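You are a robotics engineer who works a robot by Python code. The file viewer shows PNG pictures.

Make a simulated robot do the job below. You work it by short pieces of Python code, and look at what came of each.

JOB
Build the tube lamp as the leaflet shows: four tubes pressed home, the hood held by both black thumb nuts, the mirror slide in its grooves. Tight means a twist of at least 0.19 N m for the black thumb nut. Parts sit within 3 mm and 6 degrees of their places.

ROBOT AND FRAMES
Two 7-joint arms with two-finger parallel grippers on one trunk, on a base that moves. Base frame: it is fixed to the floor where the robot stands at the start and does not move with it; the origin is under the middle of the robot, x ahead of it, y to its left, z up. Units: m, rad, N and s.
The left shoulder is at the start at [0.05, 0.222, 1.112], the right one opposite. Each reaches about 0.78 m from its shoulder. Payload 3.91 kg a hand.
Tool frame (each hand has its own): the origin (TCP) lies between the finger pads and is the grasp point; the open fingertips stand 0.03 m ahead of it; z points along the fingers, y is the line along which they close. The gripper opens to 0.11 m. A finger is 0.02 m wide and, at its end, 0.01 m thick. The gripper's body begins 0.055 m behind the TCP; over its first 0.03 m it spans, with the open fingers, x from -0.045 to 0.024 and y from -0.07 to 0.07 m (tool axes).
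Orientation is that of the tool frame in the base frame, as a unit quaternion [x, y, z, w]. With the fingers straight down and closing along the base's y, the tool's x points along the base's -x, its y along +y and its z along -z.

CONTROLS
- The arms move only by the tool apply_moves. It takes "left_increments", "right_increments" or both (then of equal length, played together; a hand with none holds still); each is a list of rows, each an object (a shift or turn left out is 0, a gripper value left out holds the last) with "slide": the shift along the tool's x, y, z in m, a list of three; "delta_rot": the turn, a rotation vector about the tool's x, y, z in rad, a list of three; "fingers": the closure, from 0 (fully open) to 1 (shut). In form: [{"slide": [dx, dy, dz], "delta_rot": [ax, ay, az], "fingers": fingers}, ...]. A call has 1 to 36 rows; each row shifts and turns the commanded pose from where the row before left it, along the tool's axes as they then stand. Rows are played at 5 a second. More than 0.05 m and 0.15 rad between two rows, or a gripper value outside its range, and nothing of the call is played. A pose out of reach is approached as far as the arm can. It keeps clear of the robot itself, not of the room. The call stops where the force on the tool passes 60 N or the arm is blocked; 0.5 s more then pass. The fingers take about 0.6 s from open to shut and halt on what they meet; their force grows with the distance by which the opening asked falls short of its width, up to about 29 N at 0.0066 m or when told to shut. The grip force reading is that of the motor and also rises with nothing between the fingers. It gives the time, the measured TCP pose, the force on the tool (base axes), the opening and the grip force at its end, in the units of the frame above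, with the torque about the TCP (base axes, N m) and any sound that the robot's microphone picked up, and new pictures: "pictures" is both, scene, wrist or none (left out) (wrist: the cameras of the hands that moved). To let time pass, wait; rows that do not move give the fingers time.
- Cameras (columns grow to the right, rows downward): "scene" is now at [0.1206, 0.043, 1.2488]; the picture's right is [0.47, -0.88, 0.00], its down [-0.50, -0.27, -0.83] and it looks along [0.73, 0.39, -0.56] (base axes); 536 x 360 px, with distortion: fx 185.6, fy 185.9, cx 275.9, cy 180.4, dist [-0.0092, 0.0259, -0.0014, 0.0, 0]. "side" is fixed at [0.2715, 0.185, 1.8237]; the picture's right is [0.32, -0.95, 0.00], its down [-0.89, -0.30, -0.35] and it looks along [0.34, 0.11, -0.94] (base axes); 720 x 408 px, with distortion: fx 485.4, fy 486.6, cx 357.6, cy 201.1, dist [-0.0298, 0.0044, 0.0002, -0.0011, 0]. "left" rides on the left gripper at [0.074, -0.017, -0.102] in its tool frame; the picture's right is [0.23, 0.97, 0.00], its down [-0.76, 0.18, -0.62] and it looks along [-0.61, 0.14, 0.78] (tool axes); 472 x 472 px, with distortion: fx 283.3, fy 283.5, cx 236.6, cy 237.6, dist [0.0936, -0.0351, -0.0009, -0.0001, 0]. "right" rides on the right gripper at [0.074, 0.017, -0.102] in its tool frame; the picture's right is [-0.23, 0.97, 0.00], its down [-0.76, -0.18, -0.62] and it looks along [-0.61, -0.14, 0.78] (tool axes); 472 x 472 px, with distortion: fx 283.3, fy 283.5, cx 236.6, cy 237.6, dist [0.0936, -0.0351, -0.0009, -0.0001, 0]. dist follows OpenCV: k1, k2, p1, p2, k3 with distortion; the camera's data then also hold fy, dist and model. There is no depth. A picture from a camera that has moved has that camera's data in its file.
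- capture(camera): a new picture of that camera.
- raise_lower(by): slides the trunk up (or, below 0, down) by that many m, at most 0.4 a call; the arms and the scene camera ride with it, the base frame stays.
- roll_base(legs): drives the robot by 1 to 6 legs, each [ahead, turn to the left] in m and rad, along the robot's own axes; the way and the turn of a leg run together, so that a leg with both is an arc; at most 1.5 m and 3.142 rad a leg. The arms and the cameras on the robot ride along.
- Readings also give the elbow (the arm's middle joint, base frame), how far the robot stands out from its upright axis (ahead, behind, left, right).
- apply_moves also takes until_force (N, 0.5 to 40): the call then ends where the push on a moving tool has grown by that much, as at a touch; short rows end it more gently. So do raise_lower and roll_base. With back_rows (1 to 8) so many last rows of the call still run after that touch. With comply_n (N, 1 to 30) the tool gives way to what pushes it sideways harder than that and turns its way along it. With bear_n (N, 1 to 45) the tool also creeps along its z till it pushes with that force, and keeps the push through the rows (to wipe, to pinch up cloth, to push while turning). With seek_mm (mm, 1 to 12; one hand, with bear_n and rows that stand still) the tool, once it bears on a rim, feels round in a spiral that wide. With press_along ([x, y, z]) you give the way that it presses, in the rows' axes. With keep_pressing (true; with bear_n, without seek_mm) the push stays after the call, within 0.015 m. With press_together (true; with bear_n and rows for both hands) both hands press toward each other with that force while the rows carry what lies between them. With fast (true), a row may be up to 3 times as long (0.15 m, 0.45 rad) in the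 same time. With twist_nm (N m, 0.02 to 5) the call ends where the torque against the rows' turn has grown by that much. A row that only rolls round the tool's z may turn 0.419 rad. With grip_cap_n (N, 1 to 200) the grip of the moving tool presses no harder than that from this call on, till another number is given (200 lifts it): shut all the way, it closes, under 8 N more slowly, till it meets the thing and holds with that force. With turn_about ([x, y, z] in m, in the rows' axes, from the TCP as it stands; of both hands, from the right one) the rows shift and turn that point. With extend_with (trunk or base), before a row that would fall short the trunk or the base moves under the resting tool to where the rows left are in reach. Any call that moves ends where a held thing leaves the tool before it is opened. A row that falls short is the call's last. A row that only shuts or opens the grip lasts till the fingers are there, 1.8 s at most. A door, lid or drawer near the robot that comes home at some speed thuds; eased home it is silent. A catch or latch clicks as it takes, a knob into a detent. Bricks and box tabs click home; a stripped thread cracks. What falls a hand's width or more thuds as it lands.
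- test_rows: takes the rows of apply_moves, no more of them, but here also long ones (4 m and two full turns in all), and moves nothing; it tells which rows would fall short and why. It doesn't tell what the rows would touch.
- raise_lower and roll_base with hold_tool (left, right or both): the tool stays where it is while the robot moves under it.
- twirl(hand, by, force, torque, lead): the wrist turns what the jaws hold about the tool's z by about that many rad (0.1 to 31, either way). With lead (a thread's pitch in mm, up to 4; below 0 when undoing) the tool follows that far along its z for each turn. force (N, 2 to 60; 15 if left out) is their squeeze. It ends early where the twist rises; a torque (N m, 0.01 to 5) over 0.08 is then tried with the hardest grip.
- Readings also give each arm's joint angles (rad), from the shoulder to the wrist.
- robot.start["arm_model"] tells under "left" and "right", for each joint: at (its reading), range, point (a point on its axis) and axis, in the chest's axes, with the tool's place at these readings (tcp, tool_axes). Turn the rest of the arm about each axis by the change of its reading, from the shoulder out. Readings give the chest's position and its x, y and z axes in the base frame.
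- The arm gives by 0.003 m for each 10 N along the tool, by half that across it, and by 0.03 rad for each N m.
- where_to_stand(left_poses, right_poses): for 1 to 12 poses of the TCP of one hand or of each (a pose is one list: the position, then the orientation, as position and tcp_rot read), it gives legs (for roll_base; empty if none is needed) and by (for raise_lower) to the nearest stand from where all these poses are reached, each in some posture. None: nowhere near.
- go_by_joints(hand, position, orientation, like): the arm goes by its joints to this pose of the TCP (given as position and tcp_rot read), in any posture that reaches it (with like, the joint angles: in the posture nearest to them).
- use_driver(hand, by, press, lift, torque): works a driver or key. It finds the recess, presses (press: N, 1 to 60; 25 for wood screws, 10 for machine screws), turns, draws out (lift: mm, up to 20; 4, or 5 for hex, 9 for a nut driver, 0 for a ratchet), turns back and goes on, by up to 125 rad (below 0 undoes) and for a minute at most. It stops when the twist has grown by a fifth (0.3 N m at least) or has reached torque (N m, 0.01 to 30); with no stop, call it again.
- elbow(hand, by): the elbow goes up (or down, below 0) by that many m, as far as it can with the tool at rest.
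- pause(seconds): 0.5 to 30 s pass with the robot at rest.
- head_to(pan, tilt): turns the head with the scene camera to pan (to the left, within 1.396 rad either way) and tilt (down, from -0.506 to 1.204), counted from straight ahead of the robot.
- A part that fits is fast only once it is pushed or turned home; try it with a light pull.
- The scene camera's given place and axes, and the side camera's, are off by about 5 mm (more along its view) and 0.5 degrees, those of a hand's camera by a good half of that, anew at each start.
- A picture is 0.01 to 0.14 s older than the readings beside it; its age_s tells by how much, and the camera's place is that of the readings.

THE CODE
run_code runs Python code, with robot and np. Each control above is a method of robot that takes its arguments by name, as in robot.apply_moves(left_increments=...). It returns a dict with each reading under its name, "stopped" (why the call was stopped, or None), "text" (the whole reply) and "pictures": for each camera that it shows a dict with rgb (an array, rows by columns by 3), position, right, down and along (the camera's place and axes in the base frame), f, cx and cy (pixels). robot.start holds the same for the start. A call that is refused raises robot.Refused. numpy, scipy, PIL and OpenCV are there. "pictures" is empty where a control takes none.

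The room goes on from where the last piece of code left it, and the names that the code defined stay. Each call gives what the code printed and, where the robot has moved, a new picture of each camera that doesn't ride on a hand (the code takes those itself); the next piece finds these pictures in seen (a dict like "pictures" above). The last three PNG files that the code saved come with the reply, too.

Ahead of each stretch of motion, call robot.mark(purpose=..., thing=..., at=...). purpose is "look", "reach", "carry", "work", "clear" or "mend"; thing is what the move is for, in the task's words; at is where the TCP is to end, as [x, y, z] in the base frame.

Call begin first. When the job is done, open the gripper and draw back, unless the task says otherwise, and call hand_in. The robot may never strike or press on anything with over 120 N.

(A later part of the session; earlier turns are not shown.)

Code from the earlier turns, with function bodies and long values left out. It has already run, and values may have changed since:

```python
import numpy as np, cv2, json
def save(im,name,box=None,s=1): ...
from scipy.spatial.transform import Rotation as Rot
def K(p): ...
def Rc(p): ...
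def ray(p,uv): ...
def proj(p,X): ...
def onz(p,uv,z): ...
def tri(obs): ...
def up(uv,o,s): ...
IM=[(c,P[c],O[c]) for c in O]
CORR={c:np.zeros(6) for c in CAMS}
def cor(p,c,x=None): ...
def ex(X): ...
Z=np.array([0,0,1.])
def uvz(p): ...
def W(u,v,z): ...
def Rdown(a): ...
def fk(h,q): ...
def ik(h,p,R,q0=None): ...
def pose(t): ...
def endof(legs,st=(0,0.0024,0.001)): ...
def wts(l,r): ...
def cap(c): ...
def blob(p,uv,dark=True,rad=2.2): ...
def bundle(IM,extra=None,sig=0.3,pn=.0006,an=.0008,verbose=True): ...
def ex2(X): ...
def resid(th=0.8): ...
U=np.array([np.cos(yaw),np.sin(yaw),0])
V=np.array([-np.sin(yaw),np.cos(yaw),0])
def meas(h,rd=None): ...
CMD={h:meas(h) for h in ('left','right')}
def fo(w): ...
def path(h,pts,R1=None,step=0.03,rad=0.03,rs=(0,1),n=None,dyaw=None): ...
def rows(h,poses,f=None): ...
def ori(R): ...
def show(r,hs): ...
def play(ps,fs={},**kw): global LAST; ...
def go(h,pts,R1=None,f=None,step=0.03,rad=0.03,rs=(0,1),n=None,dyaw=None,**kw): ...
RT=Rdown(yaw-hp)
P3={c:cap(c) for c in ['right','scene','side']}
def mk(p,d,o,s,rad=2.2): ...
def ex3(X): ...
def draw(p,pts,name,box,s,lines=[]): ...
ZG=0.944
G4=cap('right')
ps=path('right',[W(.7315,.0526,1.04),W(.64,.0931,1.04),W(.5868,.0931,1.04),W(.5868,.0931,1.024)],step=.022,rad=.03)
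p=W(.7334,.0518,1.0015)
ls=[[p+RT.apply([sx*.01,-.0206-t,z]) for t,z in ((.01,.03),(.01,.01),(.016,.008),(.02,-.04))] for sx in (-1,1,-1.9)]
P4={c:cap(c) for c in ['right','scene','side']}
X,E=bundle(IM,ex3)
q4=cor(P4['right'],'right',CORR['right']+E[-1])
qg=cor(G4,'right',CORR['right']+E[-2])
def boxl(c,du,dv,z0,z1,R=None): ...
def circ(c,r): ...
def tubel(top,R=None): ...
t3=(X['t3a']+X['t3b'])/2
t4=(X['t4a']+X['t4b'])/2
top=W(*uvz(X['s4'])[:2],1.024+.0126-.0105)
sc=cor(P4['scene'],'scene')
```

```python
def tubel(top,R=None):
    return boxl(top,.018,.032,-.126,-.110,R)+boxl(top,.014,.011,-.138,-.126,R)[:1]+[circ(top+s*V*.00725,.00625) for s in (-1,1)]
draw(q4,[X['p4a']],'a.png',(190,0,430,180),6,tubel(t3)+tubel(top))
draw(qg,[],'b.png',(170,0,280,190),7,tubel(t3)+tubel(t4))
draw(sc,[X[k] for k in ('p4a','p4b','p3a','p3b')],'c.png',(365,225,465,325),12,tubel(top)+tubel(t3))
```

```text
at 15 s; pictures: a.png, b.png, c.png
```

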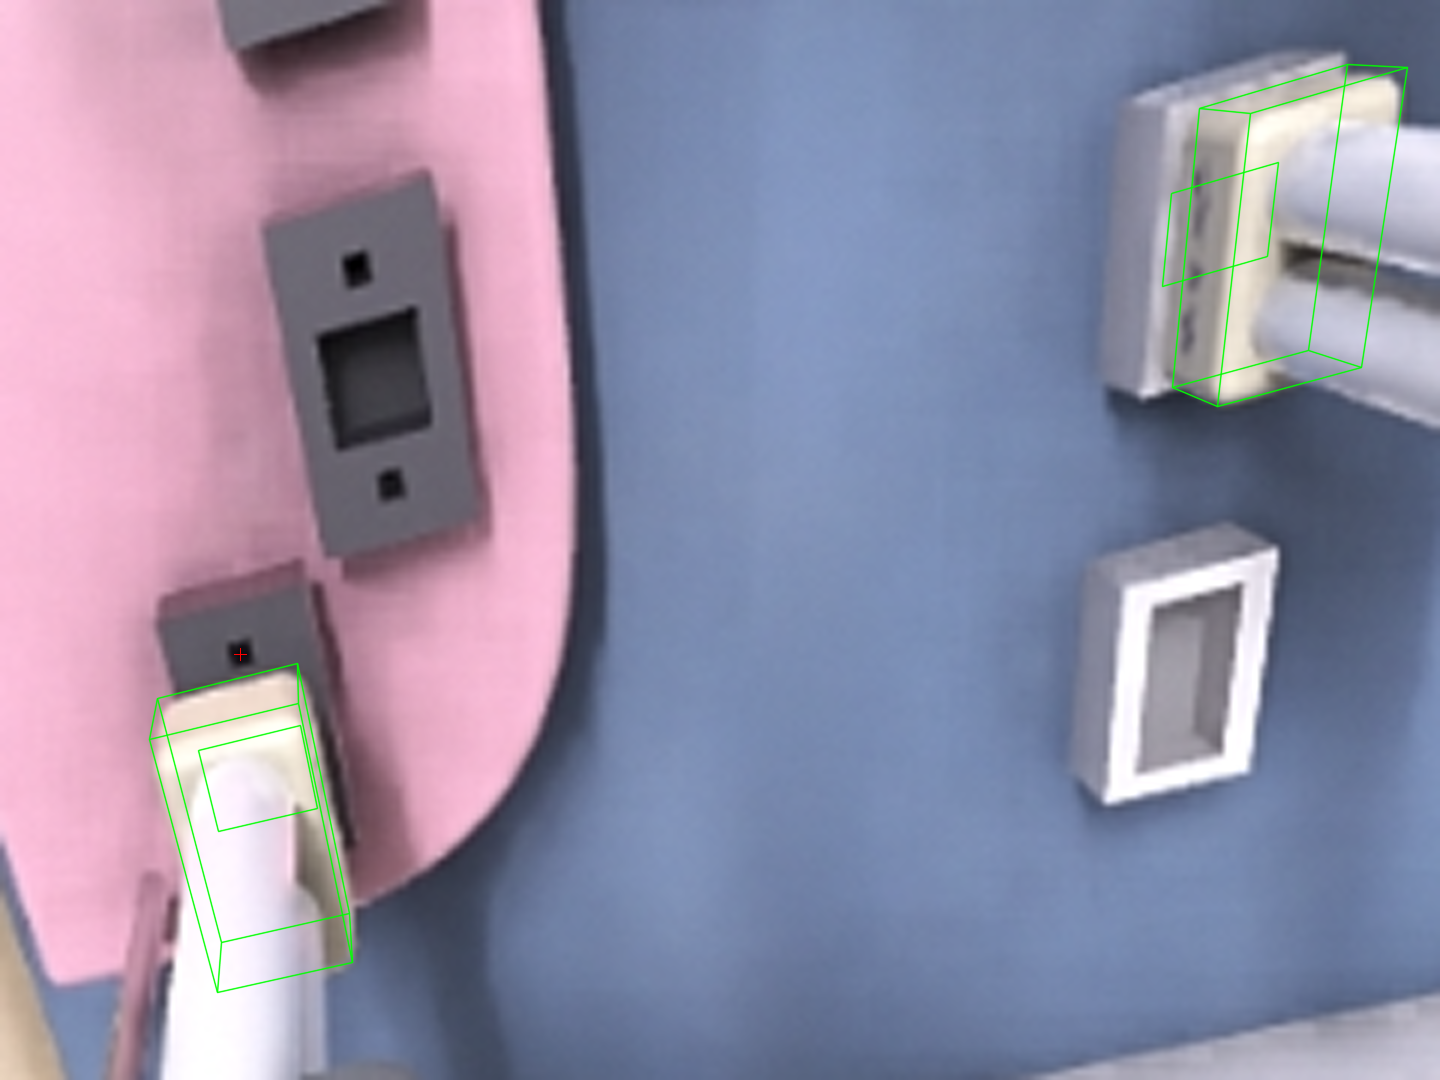

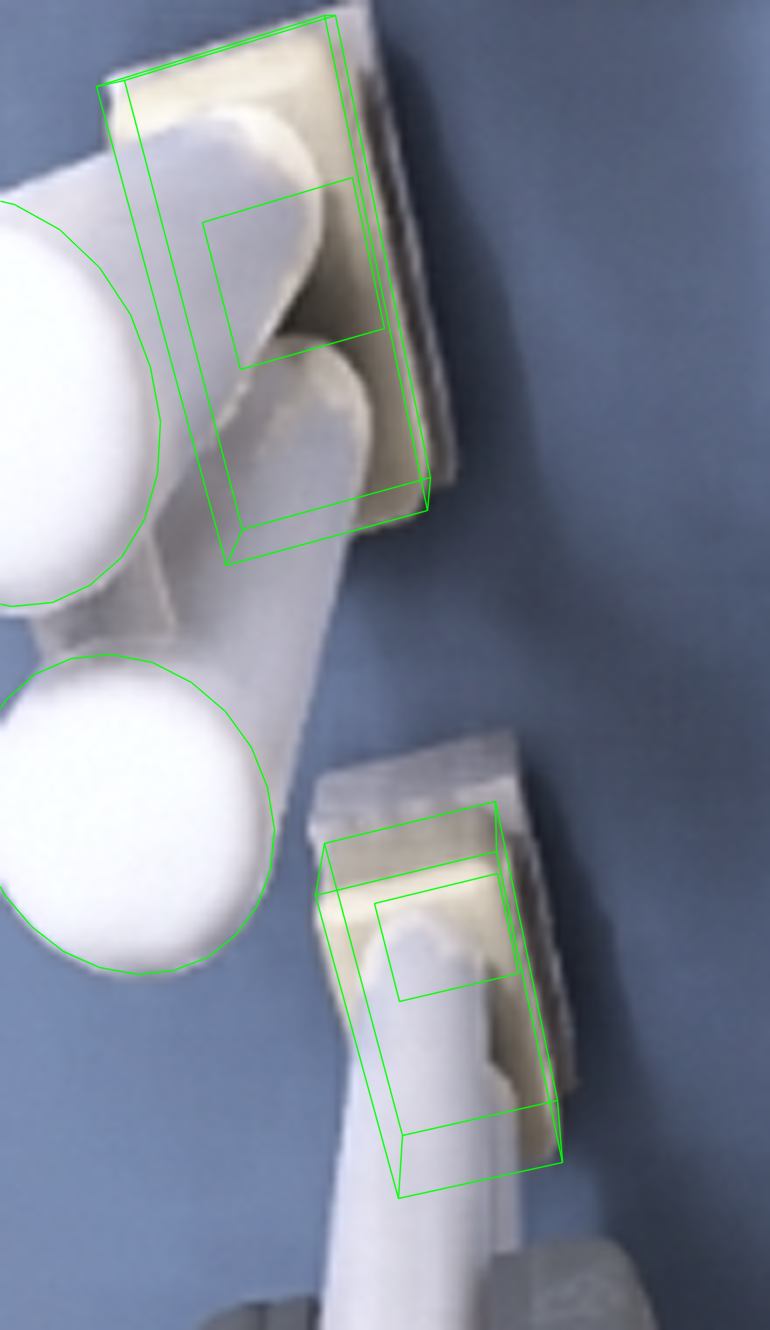

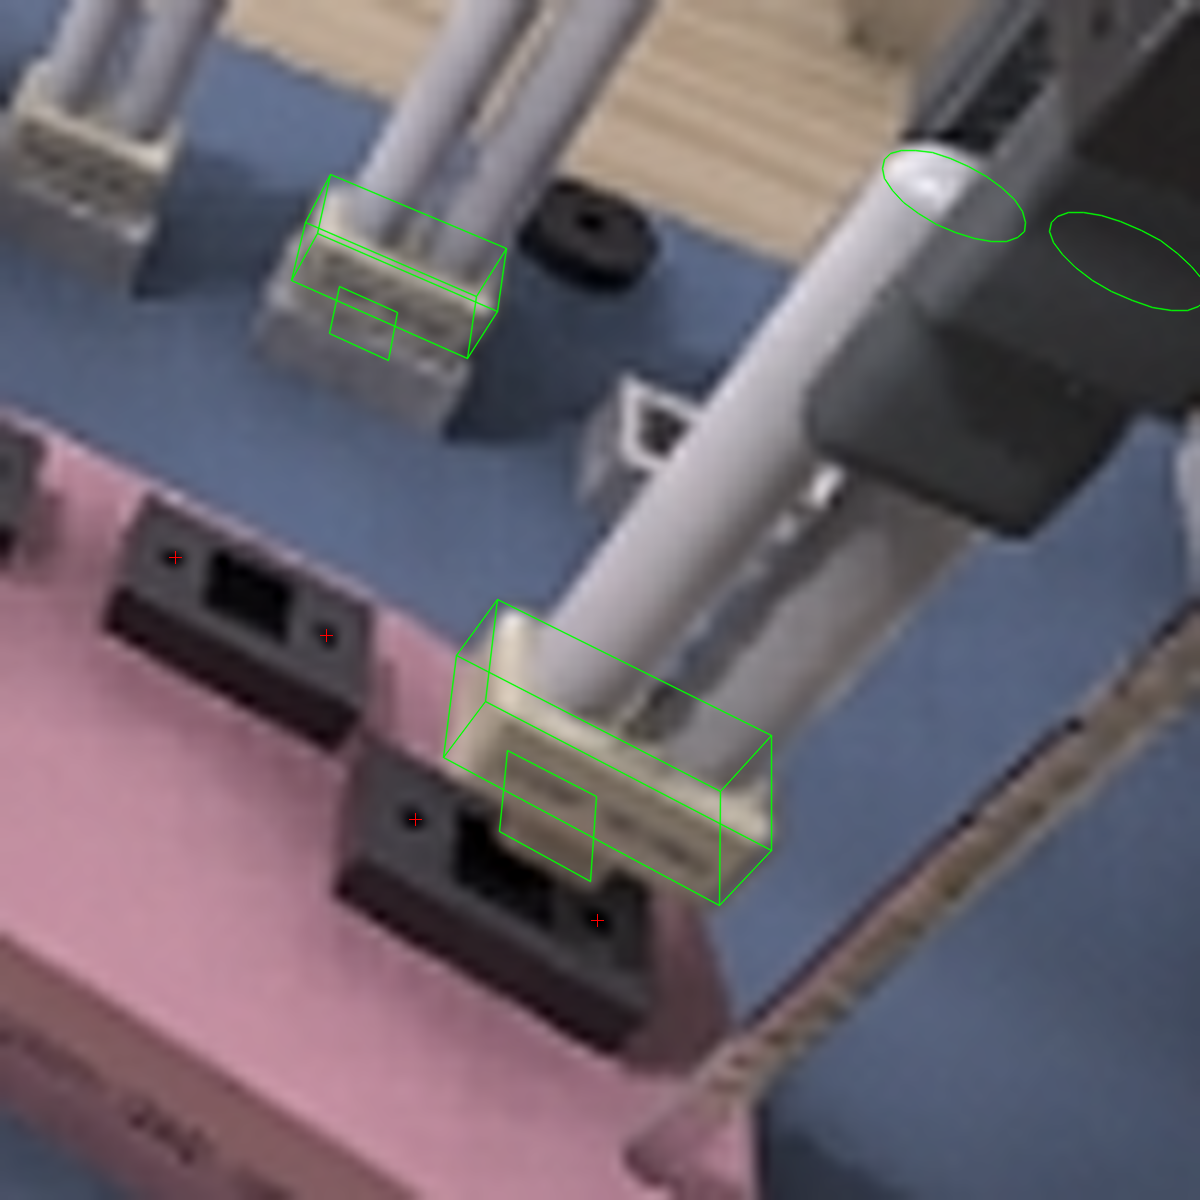

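```python
r=go('right',[W(.5868,.0936,1.014),W(.5868,.0936,.992)],step=.004,rad=.003,until_force=4)
print(r['text'][:200])
def look(name='a.png',box=(150,40,320,280),s=5,h='right'):
    p=cap(h); save(p,name,box,s); return p
p=look(); save(cap('scene'),'b.png',(365,235,465,335),10)
```

```text
right uvz [0.5873 0.0932 0.9995] cmd [0.5873 0.0932 0.9995] ori [-90.06   0.07   0.09] [-90.06   0.07   0.09] 
  F [-1.8 -0.8 -1.4] M [ 0.15 -0.03  0.05] w 0.0115 g 29.3 elb [ 0.533 -0.188  1.22 ] q [2.002, 0.559, -1.799, 1.943, -1.225, 1.449, -0.126]
stopped: stopped in row 10 (right hand): the force on the tool changed by as much as was asked; the commanded pose now lies on the row's line, as far along as the tool got {"right joints allow a turn about the tool's z of": [3.491, -2.967], 'heard': 'snap', 'stopped in row 10 (right hand)': "the force on the tool changed by as much as was asked; the commanded pose now lies on the row's line, as far along as the tool got"} t 17.4
clock: 17.4
left_position: [0.4094, 0.6094, 1.1438]
left_tcp_rot: [-0.158, 0.987, 0.0, 0.0]
left_contact_force: [0.1, 0.1, 0.2]
left_moment: [0.01, -0.01, 0.02]
left_width: 0.11
left_finger_force: 0.0
at 17 s; pictures: scene, side, a.png, b.png
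```

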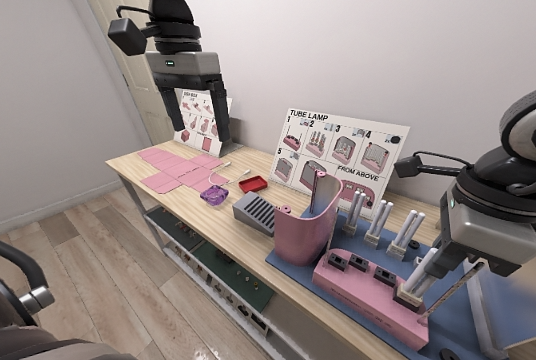

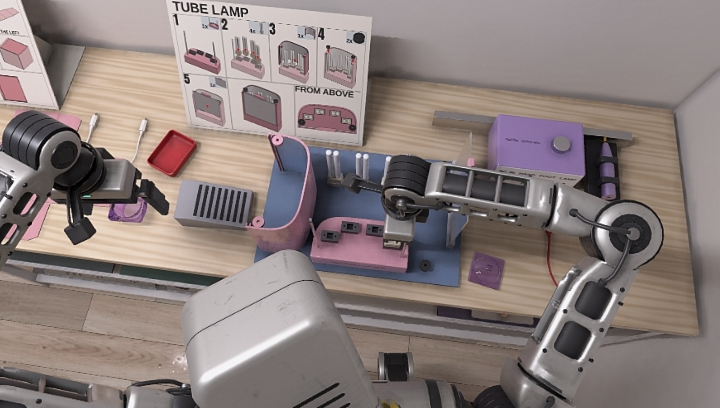

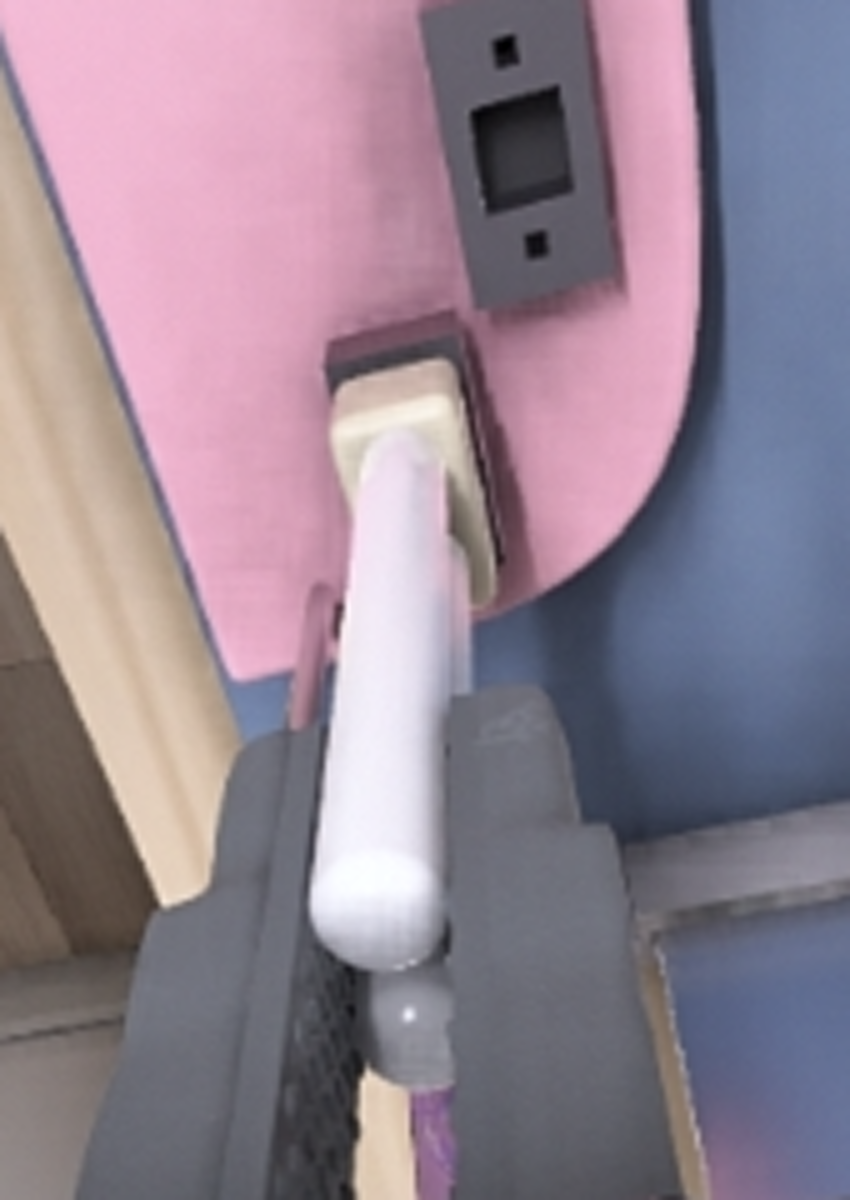

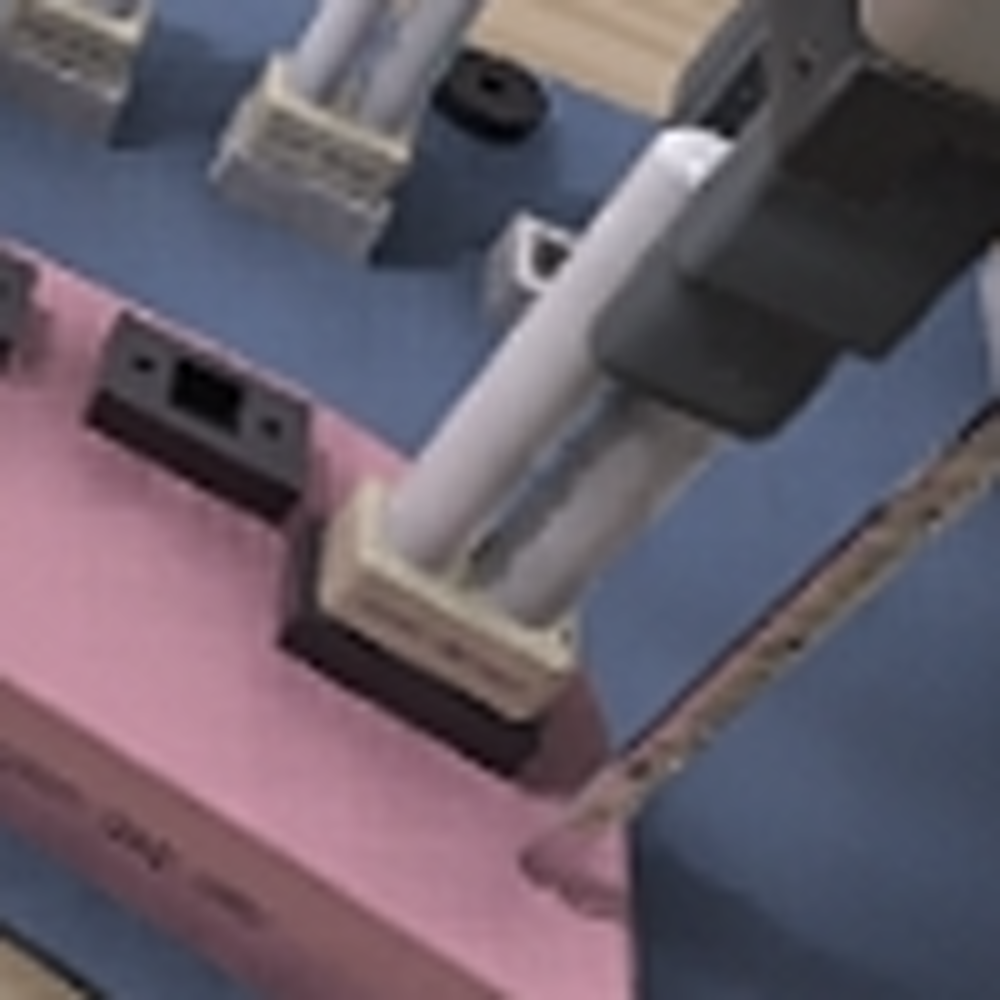

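```python
CMD['right']=(W(.5868,.0936,.9995),RT)
robot.mark(purpose='work',thing='tube',at=list(W(.5868,.0936,.994)))
r=go('right',[W(.5868,.0936,.988)],step=.002,until_force=15)
p=look(); s_=cap('scene')
draw(cor(s_,'scene'),[X[k] for k in ('p3a','p3b')],'b.png',(365,235,465,335),10,tubel(X['s4']+Z*.126))
```

```text
right uvz [0.5874 0.0931 0.9995] cmd [0.5874 0.0931 0.9995] ori [-89.9    0.06   0.25] [-89.9    0.06   0.25] 
  F [-1.  -0.2  0.5] M [ 0.1  -0.05  0.06] w 0.0115 g 29.0 elb [ 0.534 -0.188  1.217] q [2.0, 0.56, -1.796, 1.944, -1.229, 1.452, -0.126]
stopped: stopped in row 7 (right hand): the force on the tool changed by as much as was asked; the commanded pose now lies on the row's line, as far along as the tool got {"right joints allow a turn about the tool's z of": [3.491, -2.967], 'stopped in row 7 (right hand)': "the force on the tool changed by as much as was asked; the commanded pose now lies on the row's line, as far along as the tool got"} t 19.3
at 19 s; pictures: scene, side, a.png, b.png
```

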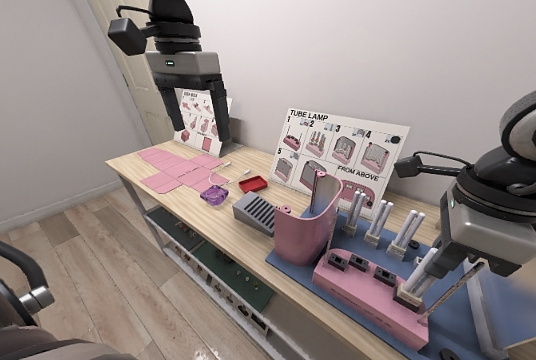

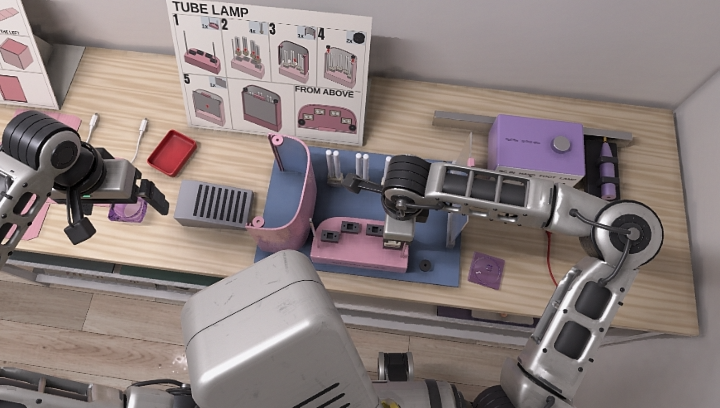

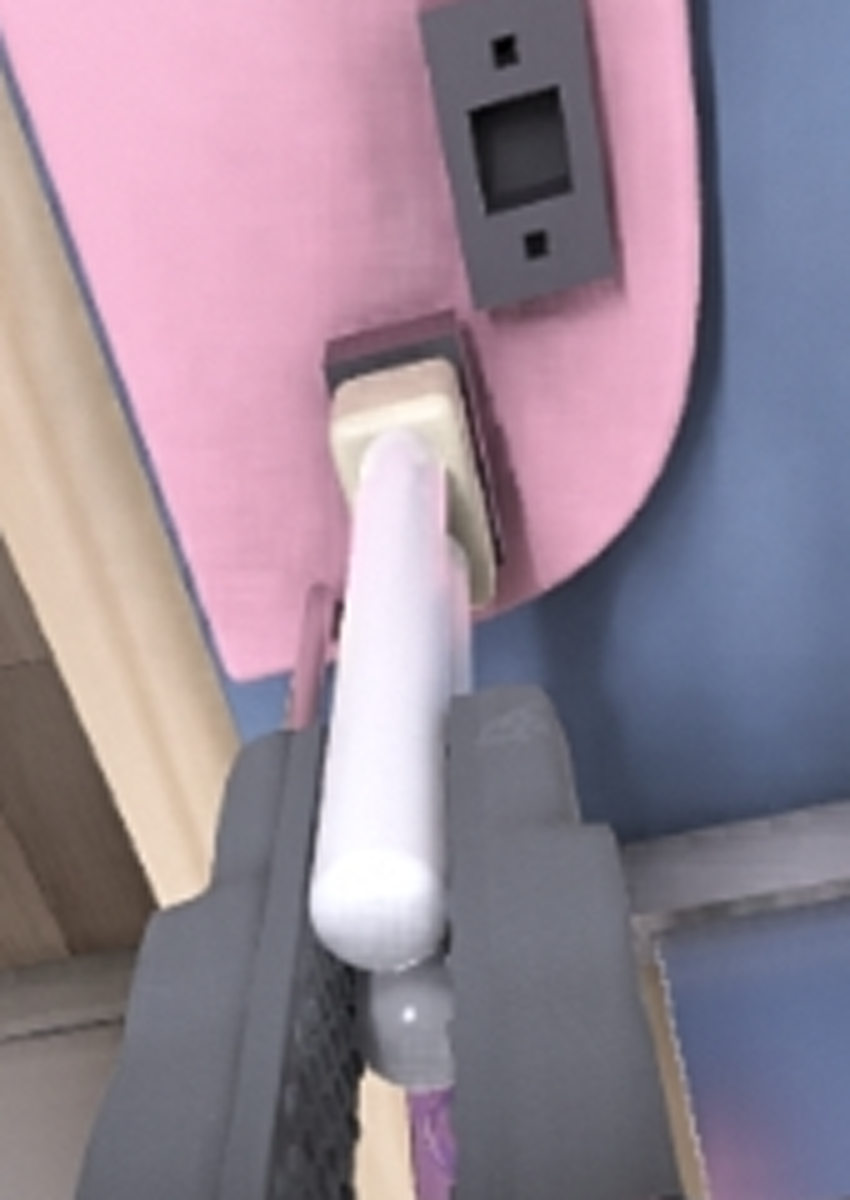

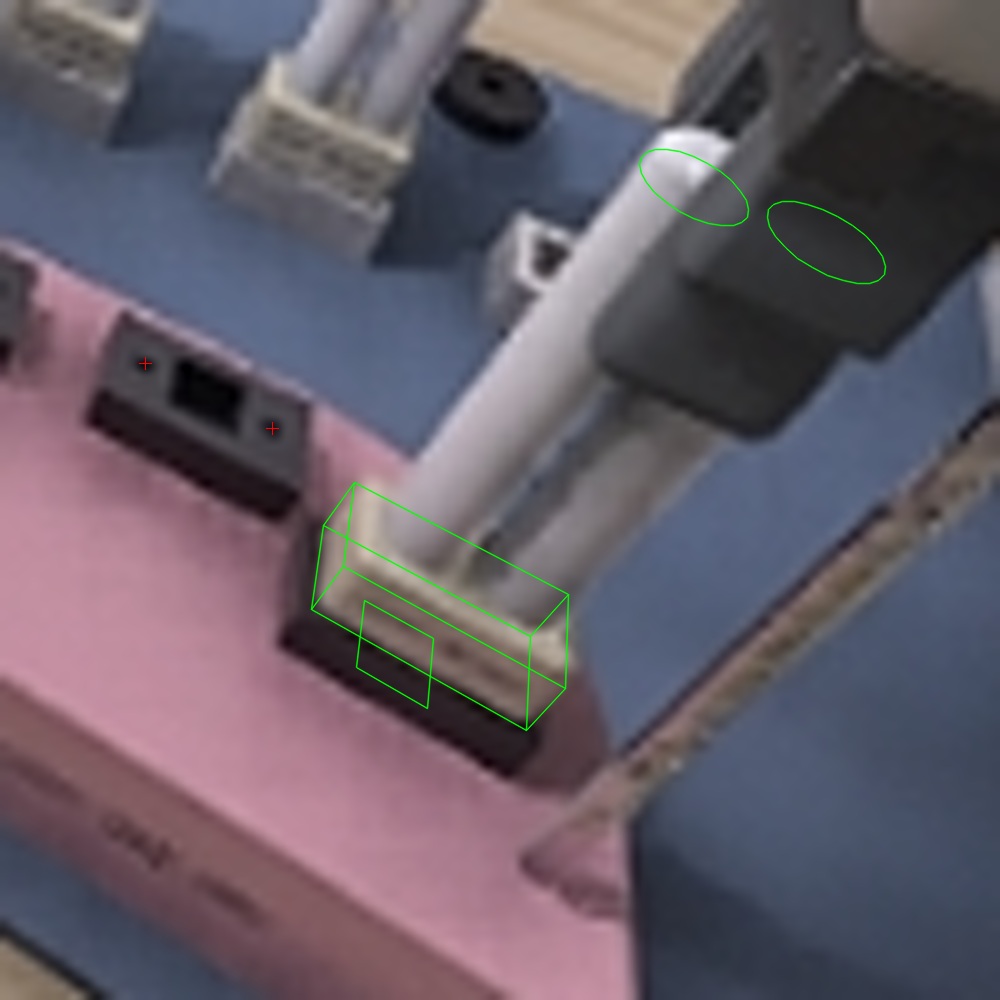

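```python
CMD['right']=(W(.5868,.0936,.9995),RT)
r=go('right',[W(.5868,.0936,1.0045)],step=.001,until_force=3)
p=look(); s_=cap('scene')
draw(cor(s_,'scene'),[X[k] for k in ('p3a','p3b')],'b.png',(365,235,465,335),10,tubel(X['s4']+Z*.130))
# holder height
hc=W(*uvz(t4)[:2],0)
draw(q4,[],'c.png',(350,0,440,150),8,boxl(hc,.023,.034,.8048,.8268)+boxl(t3,.018,.032,-.13,-.11))
```

```text
right uvz [0.5874 0.0931 0.9995] cmd [0.5874 0.0931 0.9995] ori [-89.9    0.06   0.25] [-89.9    0.06   0.25] 
  F [-1.  -0.4 -1.4] M [ 0.1  -0.04  0.07] w 0.0115 g 29.0 elb [ 0.535 -0.192  1.215] q [1.998, 0.56, -1.796, 1.944, -1.229, 1.452, -0.126]
stopped: stopped in row 5 (right hand): the force on the tool changed by as much as was asked; the commanded pose now lies on the row's line, as far along as the tool got {"right joints allow a turn about the tool's z of": [3.491, -2.967], 'stopped in row 5 (right hand)': "the force on the tool changed by as much as was asked; the commanded pose now lies on the row's line, as far along as the tool got"} t 20.7
at 21 s; pictures: scene, side, a.png, b.png, c.png
```

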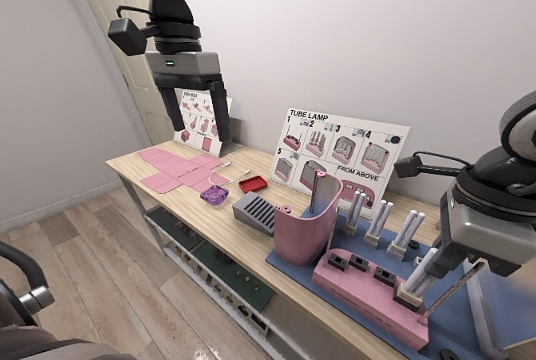

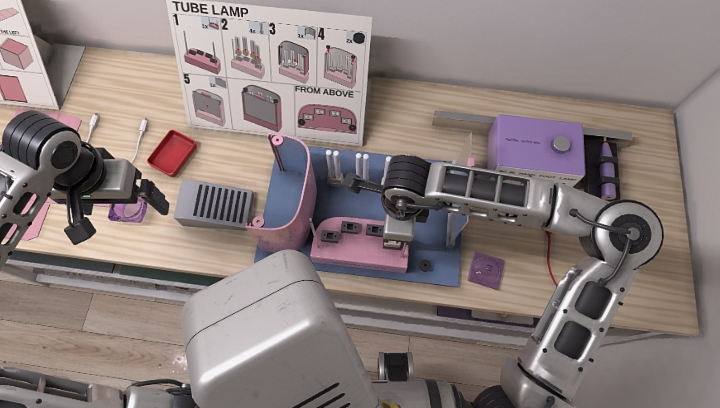

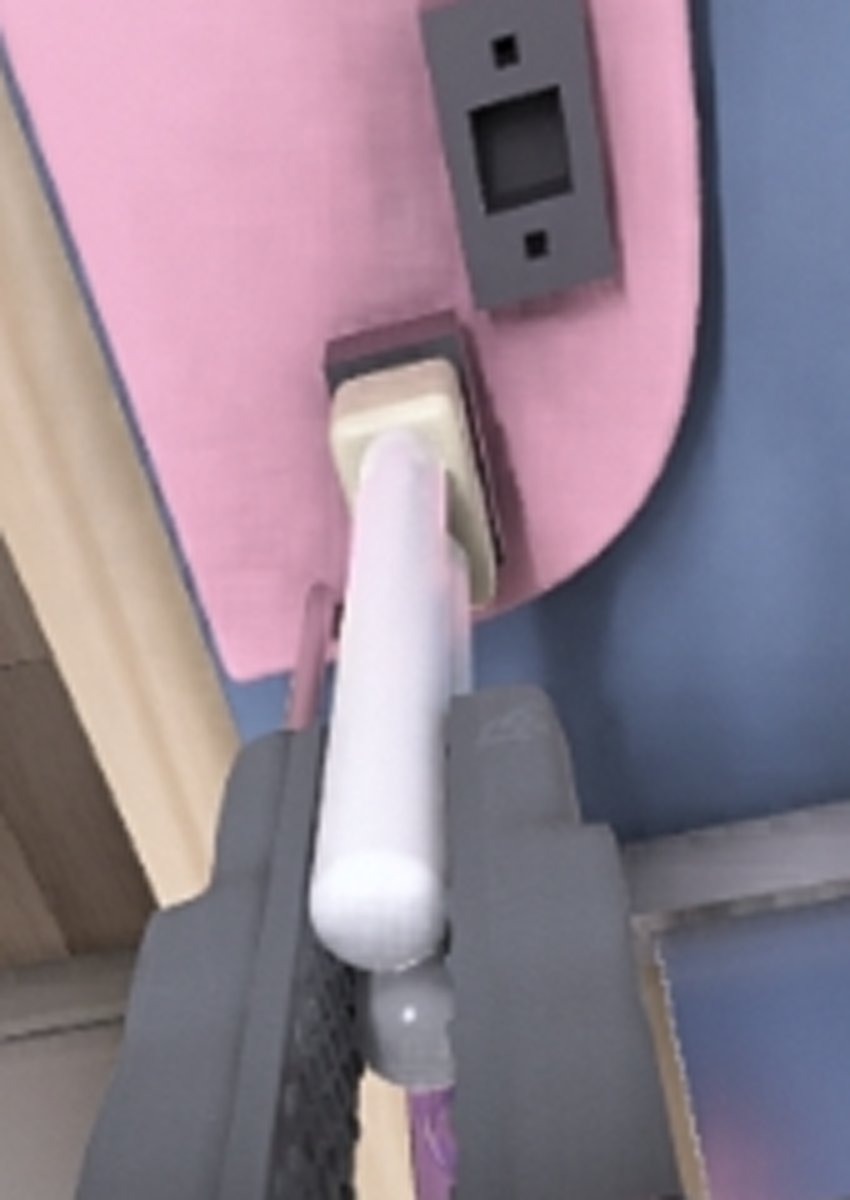

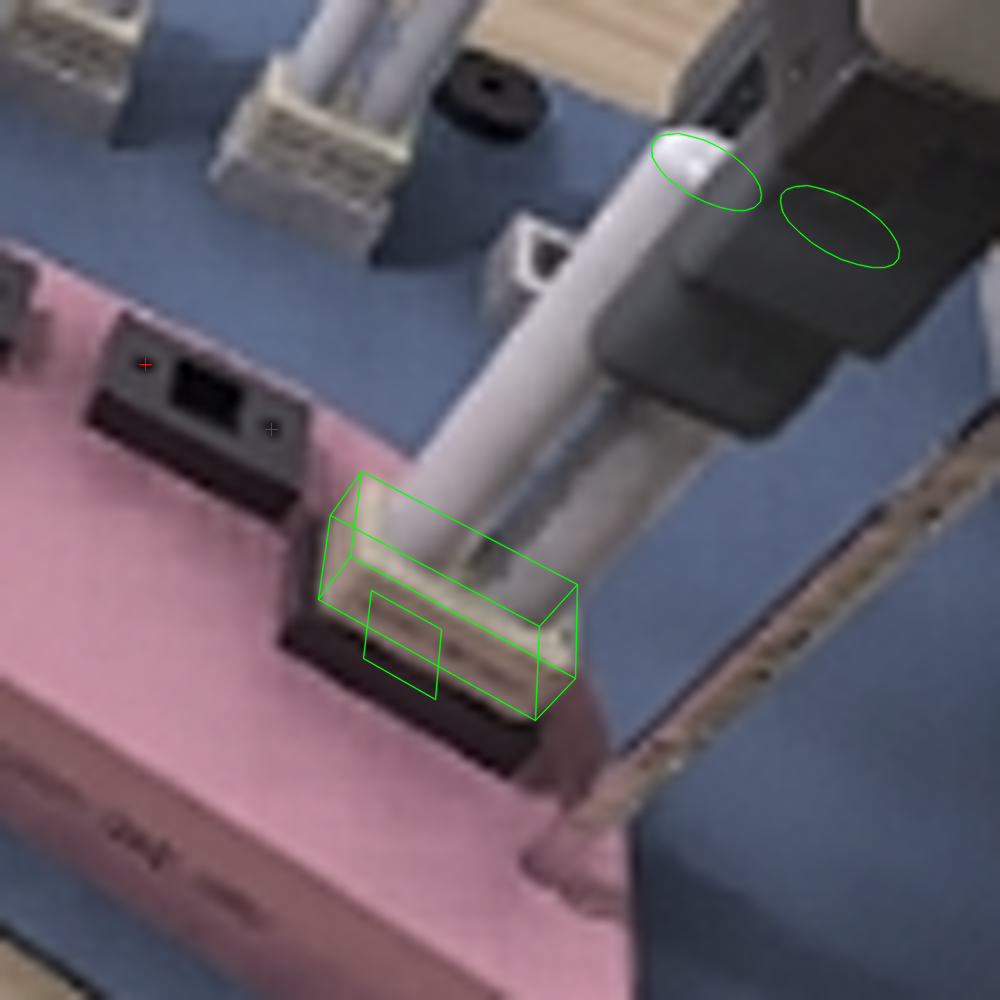

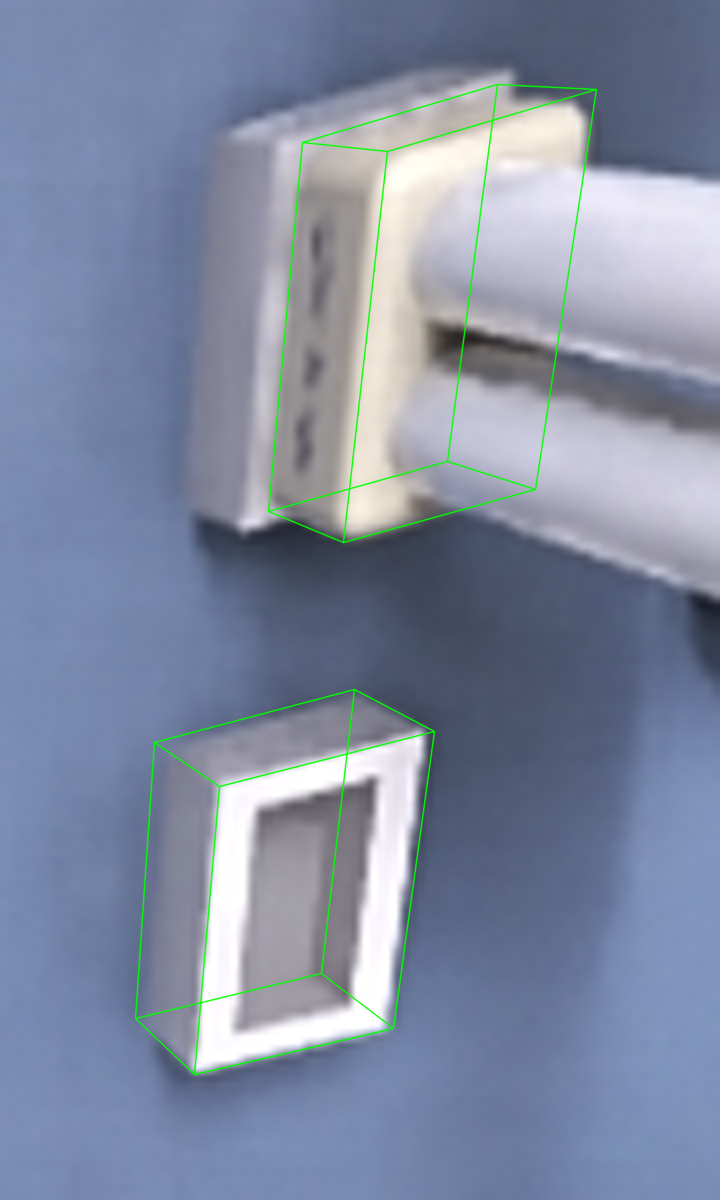

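```python
CMD['right']=(W(.5868,.0936,1.0),RT)
def release_and_fetch(vt,ut=.7315):
    c=uvz(CMD['right'][0])
    robot.mark(purpose='clear',thing='tube',at=list(W(c[0],c[1],1.05)))
    play({'right':[CMD['right']]},{'right':[fo(.032)]})
    robot.mark(purpose='reach',thing='tube',at=list(W(ut,vt,ZG)))
    ps=path('right',[W(c[0],c[1],1.065),W(ut,vt,1.04),W(ut,vt,ZG)],RT,step=.028,rad=.03)
    return play({'right':ps+[ps[-1]]},{'right':[fo(.032)]*len(ps)+[1.]})
r=release_and_fetch(.1129)
G3=look(box=(0,0,472,340),s=3)
```

```text
right uvz [0.5875 0.0931 0.9996] cmd [0.5868 0.0936 1.    ] ori [-89.9    0.06   0.25] [-90.   0.  -0.] 
  F [0.2 0.2 0. ] M [-0.01  0.03  0.01] w 0.0323 g 0.1 elb [ 0.533 -0.19   1.216] q [1.998, 0.56, -1.794, 1.944, -1.229, 1.452, -0.126]
stopped: None {'left_mean force': [0.57, 0.24, -0.08], 'right_mean force': [-0.02, -0.07, -0.2], "right joints allow a turn about the tool's z of": [3.491, -2.967]} t 21.3
right uvz [0.7309 0.1133 0.9442] cmd [0.7315 0.1129 0.944 ] ori [-89.9   -0.13  -0.34] [-90.   0.  -0.] 
  F [ 0.5 -0.6  0.4] M [-0.02 -0.01  0.01] w 0.0116 g 28.9 elb [ 0.566 -0.123  1.165] q [1.777, 0.333, -1.836, 1.281, -1.33, 1.445, -0.543]
stopped: None {"right joints allow a turn about the tool's z of": [3.84, -2.443]} t 24.8
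at 25 s; pictures: scene, side, a.png
```

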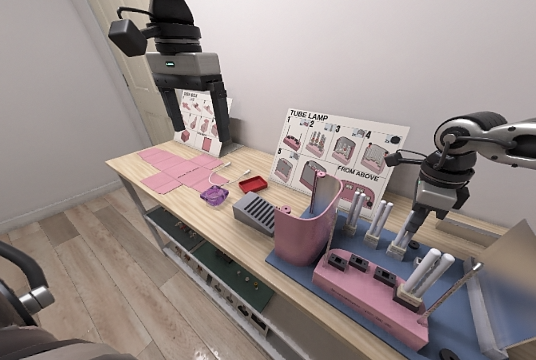

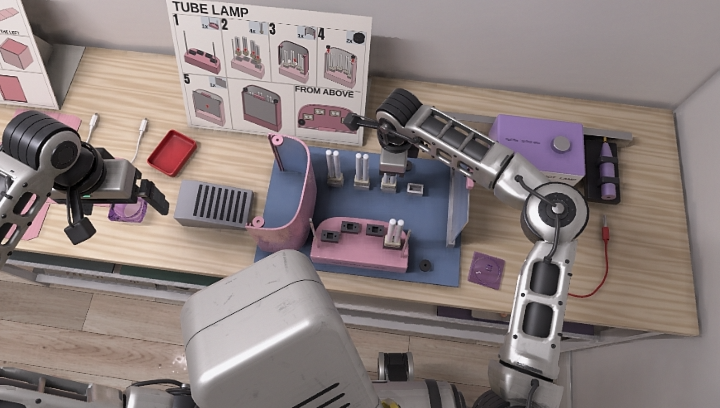

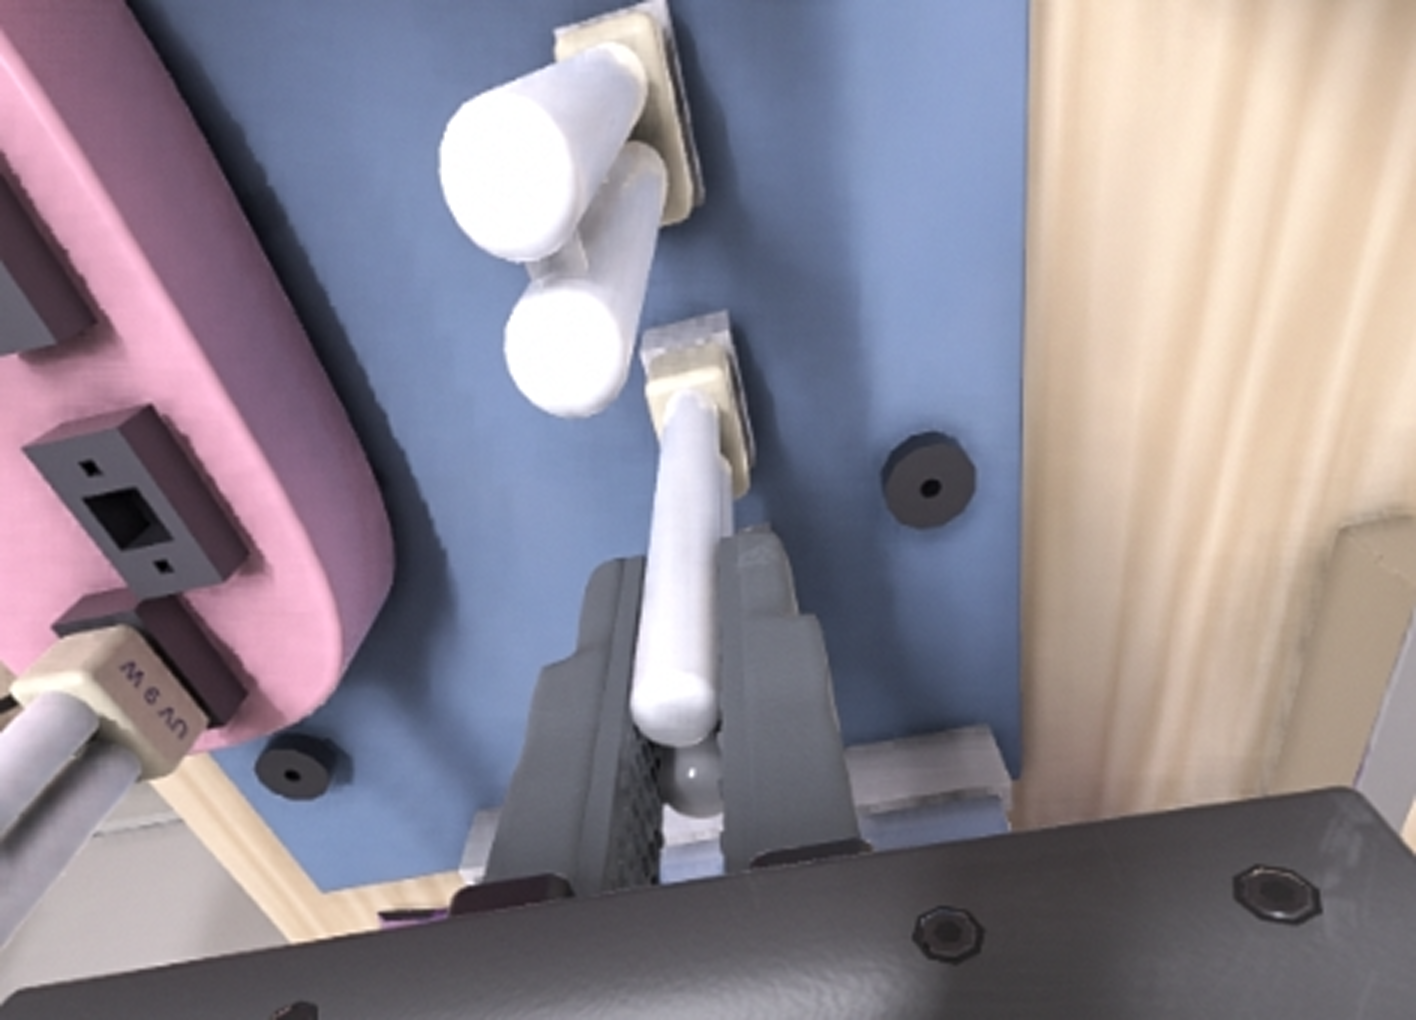

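```python
robot.mark(purpose='carry',thing='tube',at=list(W(.6108,.1315,.99)))
r=go('right',[W(.7315,.1129,ZG+.02)],step=.005,until_force=10)
p=look()
```

```text
right uvz [0.7312 0.1127 0.9635] cmd [0.7315 0.1129 0.964 ] ori [-89.9    0.02  -0.16] [-90.   0.  -0.] 
  F [ 0.8 -1.1  0.8] M [ 0.   -0.03  0.  ] w 0.0116 g 28.6 elb [ 0.563 -0.123  1.176] q [1.806, 0.333, -1.817, 1.272, -1.311, 1.482, -0.548]
stopped: None {"right joints allow a turn about the tool's z of": [3.84, -2.443]} t 26.3
at 26 s; pictures: scene, side, a.png
```

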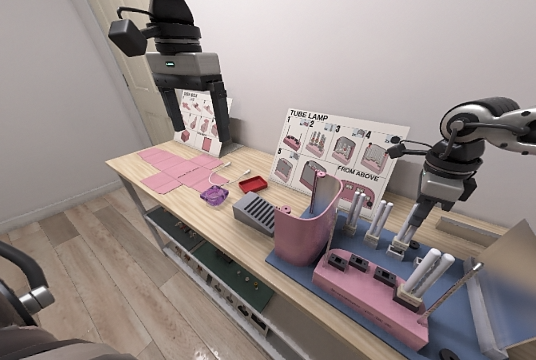

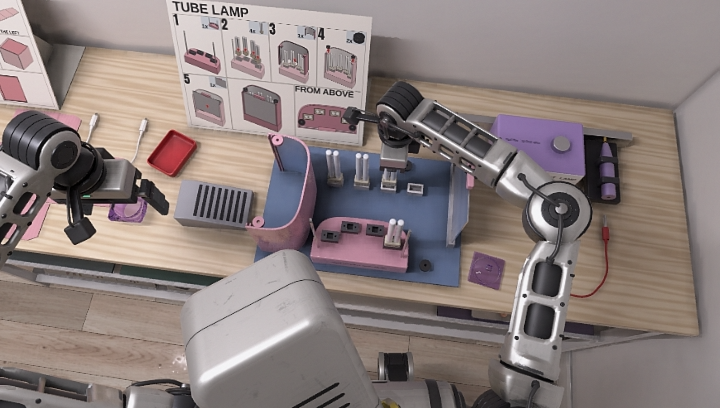

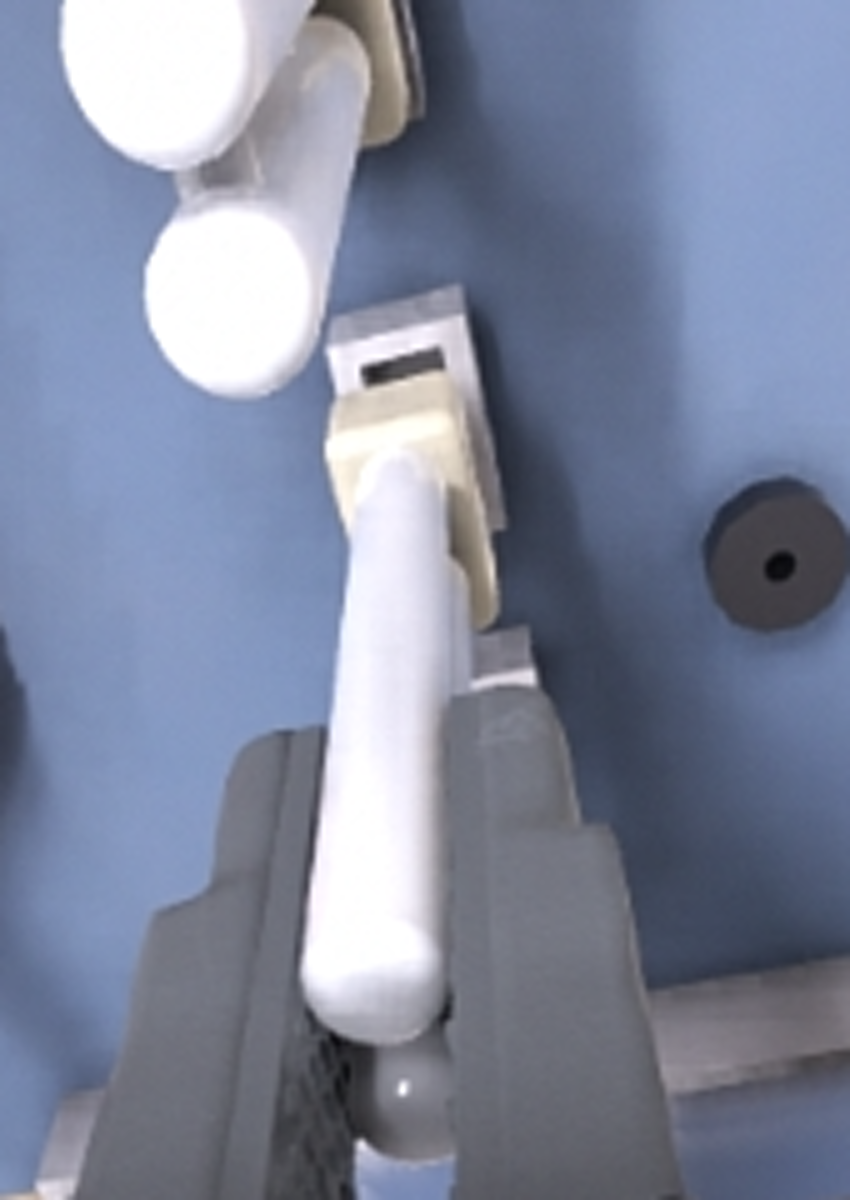

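```python
def tubel(top,R=None):
    return boxl(top,.0175,.031,-.130,-.111,R)+[circ(top+s*V*.00725,.00625) for s in (-1,1)]
def hover_check(i,box):
    p=cap('right'); s_=cap('scene'); top=X['s%d'%i].copy(); top[2]=CMD['right'][0][2]+.0126
    pts=[X[k] for k in X if k[0]=='p']
    draw(cor(p,'right'),pts,'a.png',(170,20,300,190),7,tubel(top))
    draw(cor(s_,'scene'),pts,'b.png',box,11,tubel(top)); return p
r=go('right',[W(.7315,.1129,1.03),W(.6108,.1315,1.035),W(.6108,.1315,1.012)],step=.026)
H3=hover_check(3,(350,215,450,305))
```

```text
right uvz [0.6106 0.1312 1.0118] cmd [0.6108 0.1315 1.012 ] ori [-89.9   -0.15  -0.18] [-90.   0.  -0.] 
  F [-0.2  1.3 -0.1] M [ 0.04  0.   -0.04] w 0.0116 g 29.1 elb [ 0.545 -0.151  1.22 ] q [1.99, 0.417, -1.777, 1.756, -1.203, 1.482, -0.168]
stopped: None {"right joints allow a turn about the tool's z of": [3.665, -2.793]} t 28.7
at 29 s; pictures: scene, side, a.png, b.png
```

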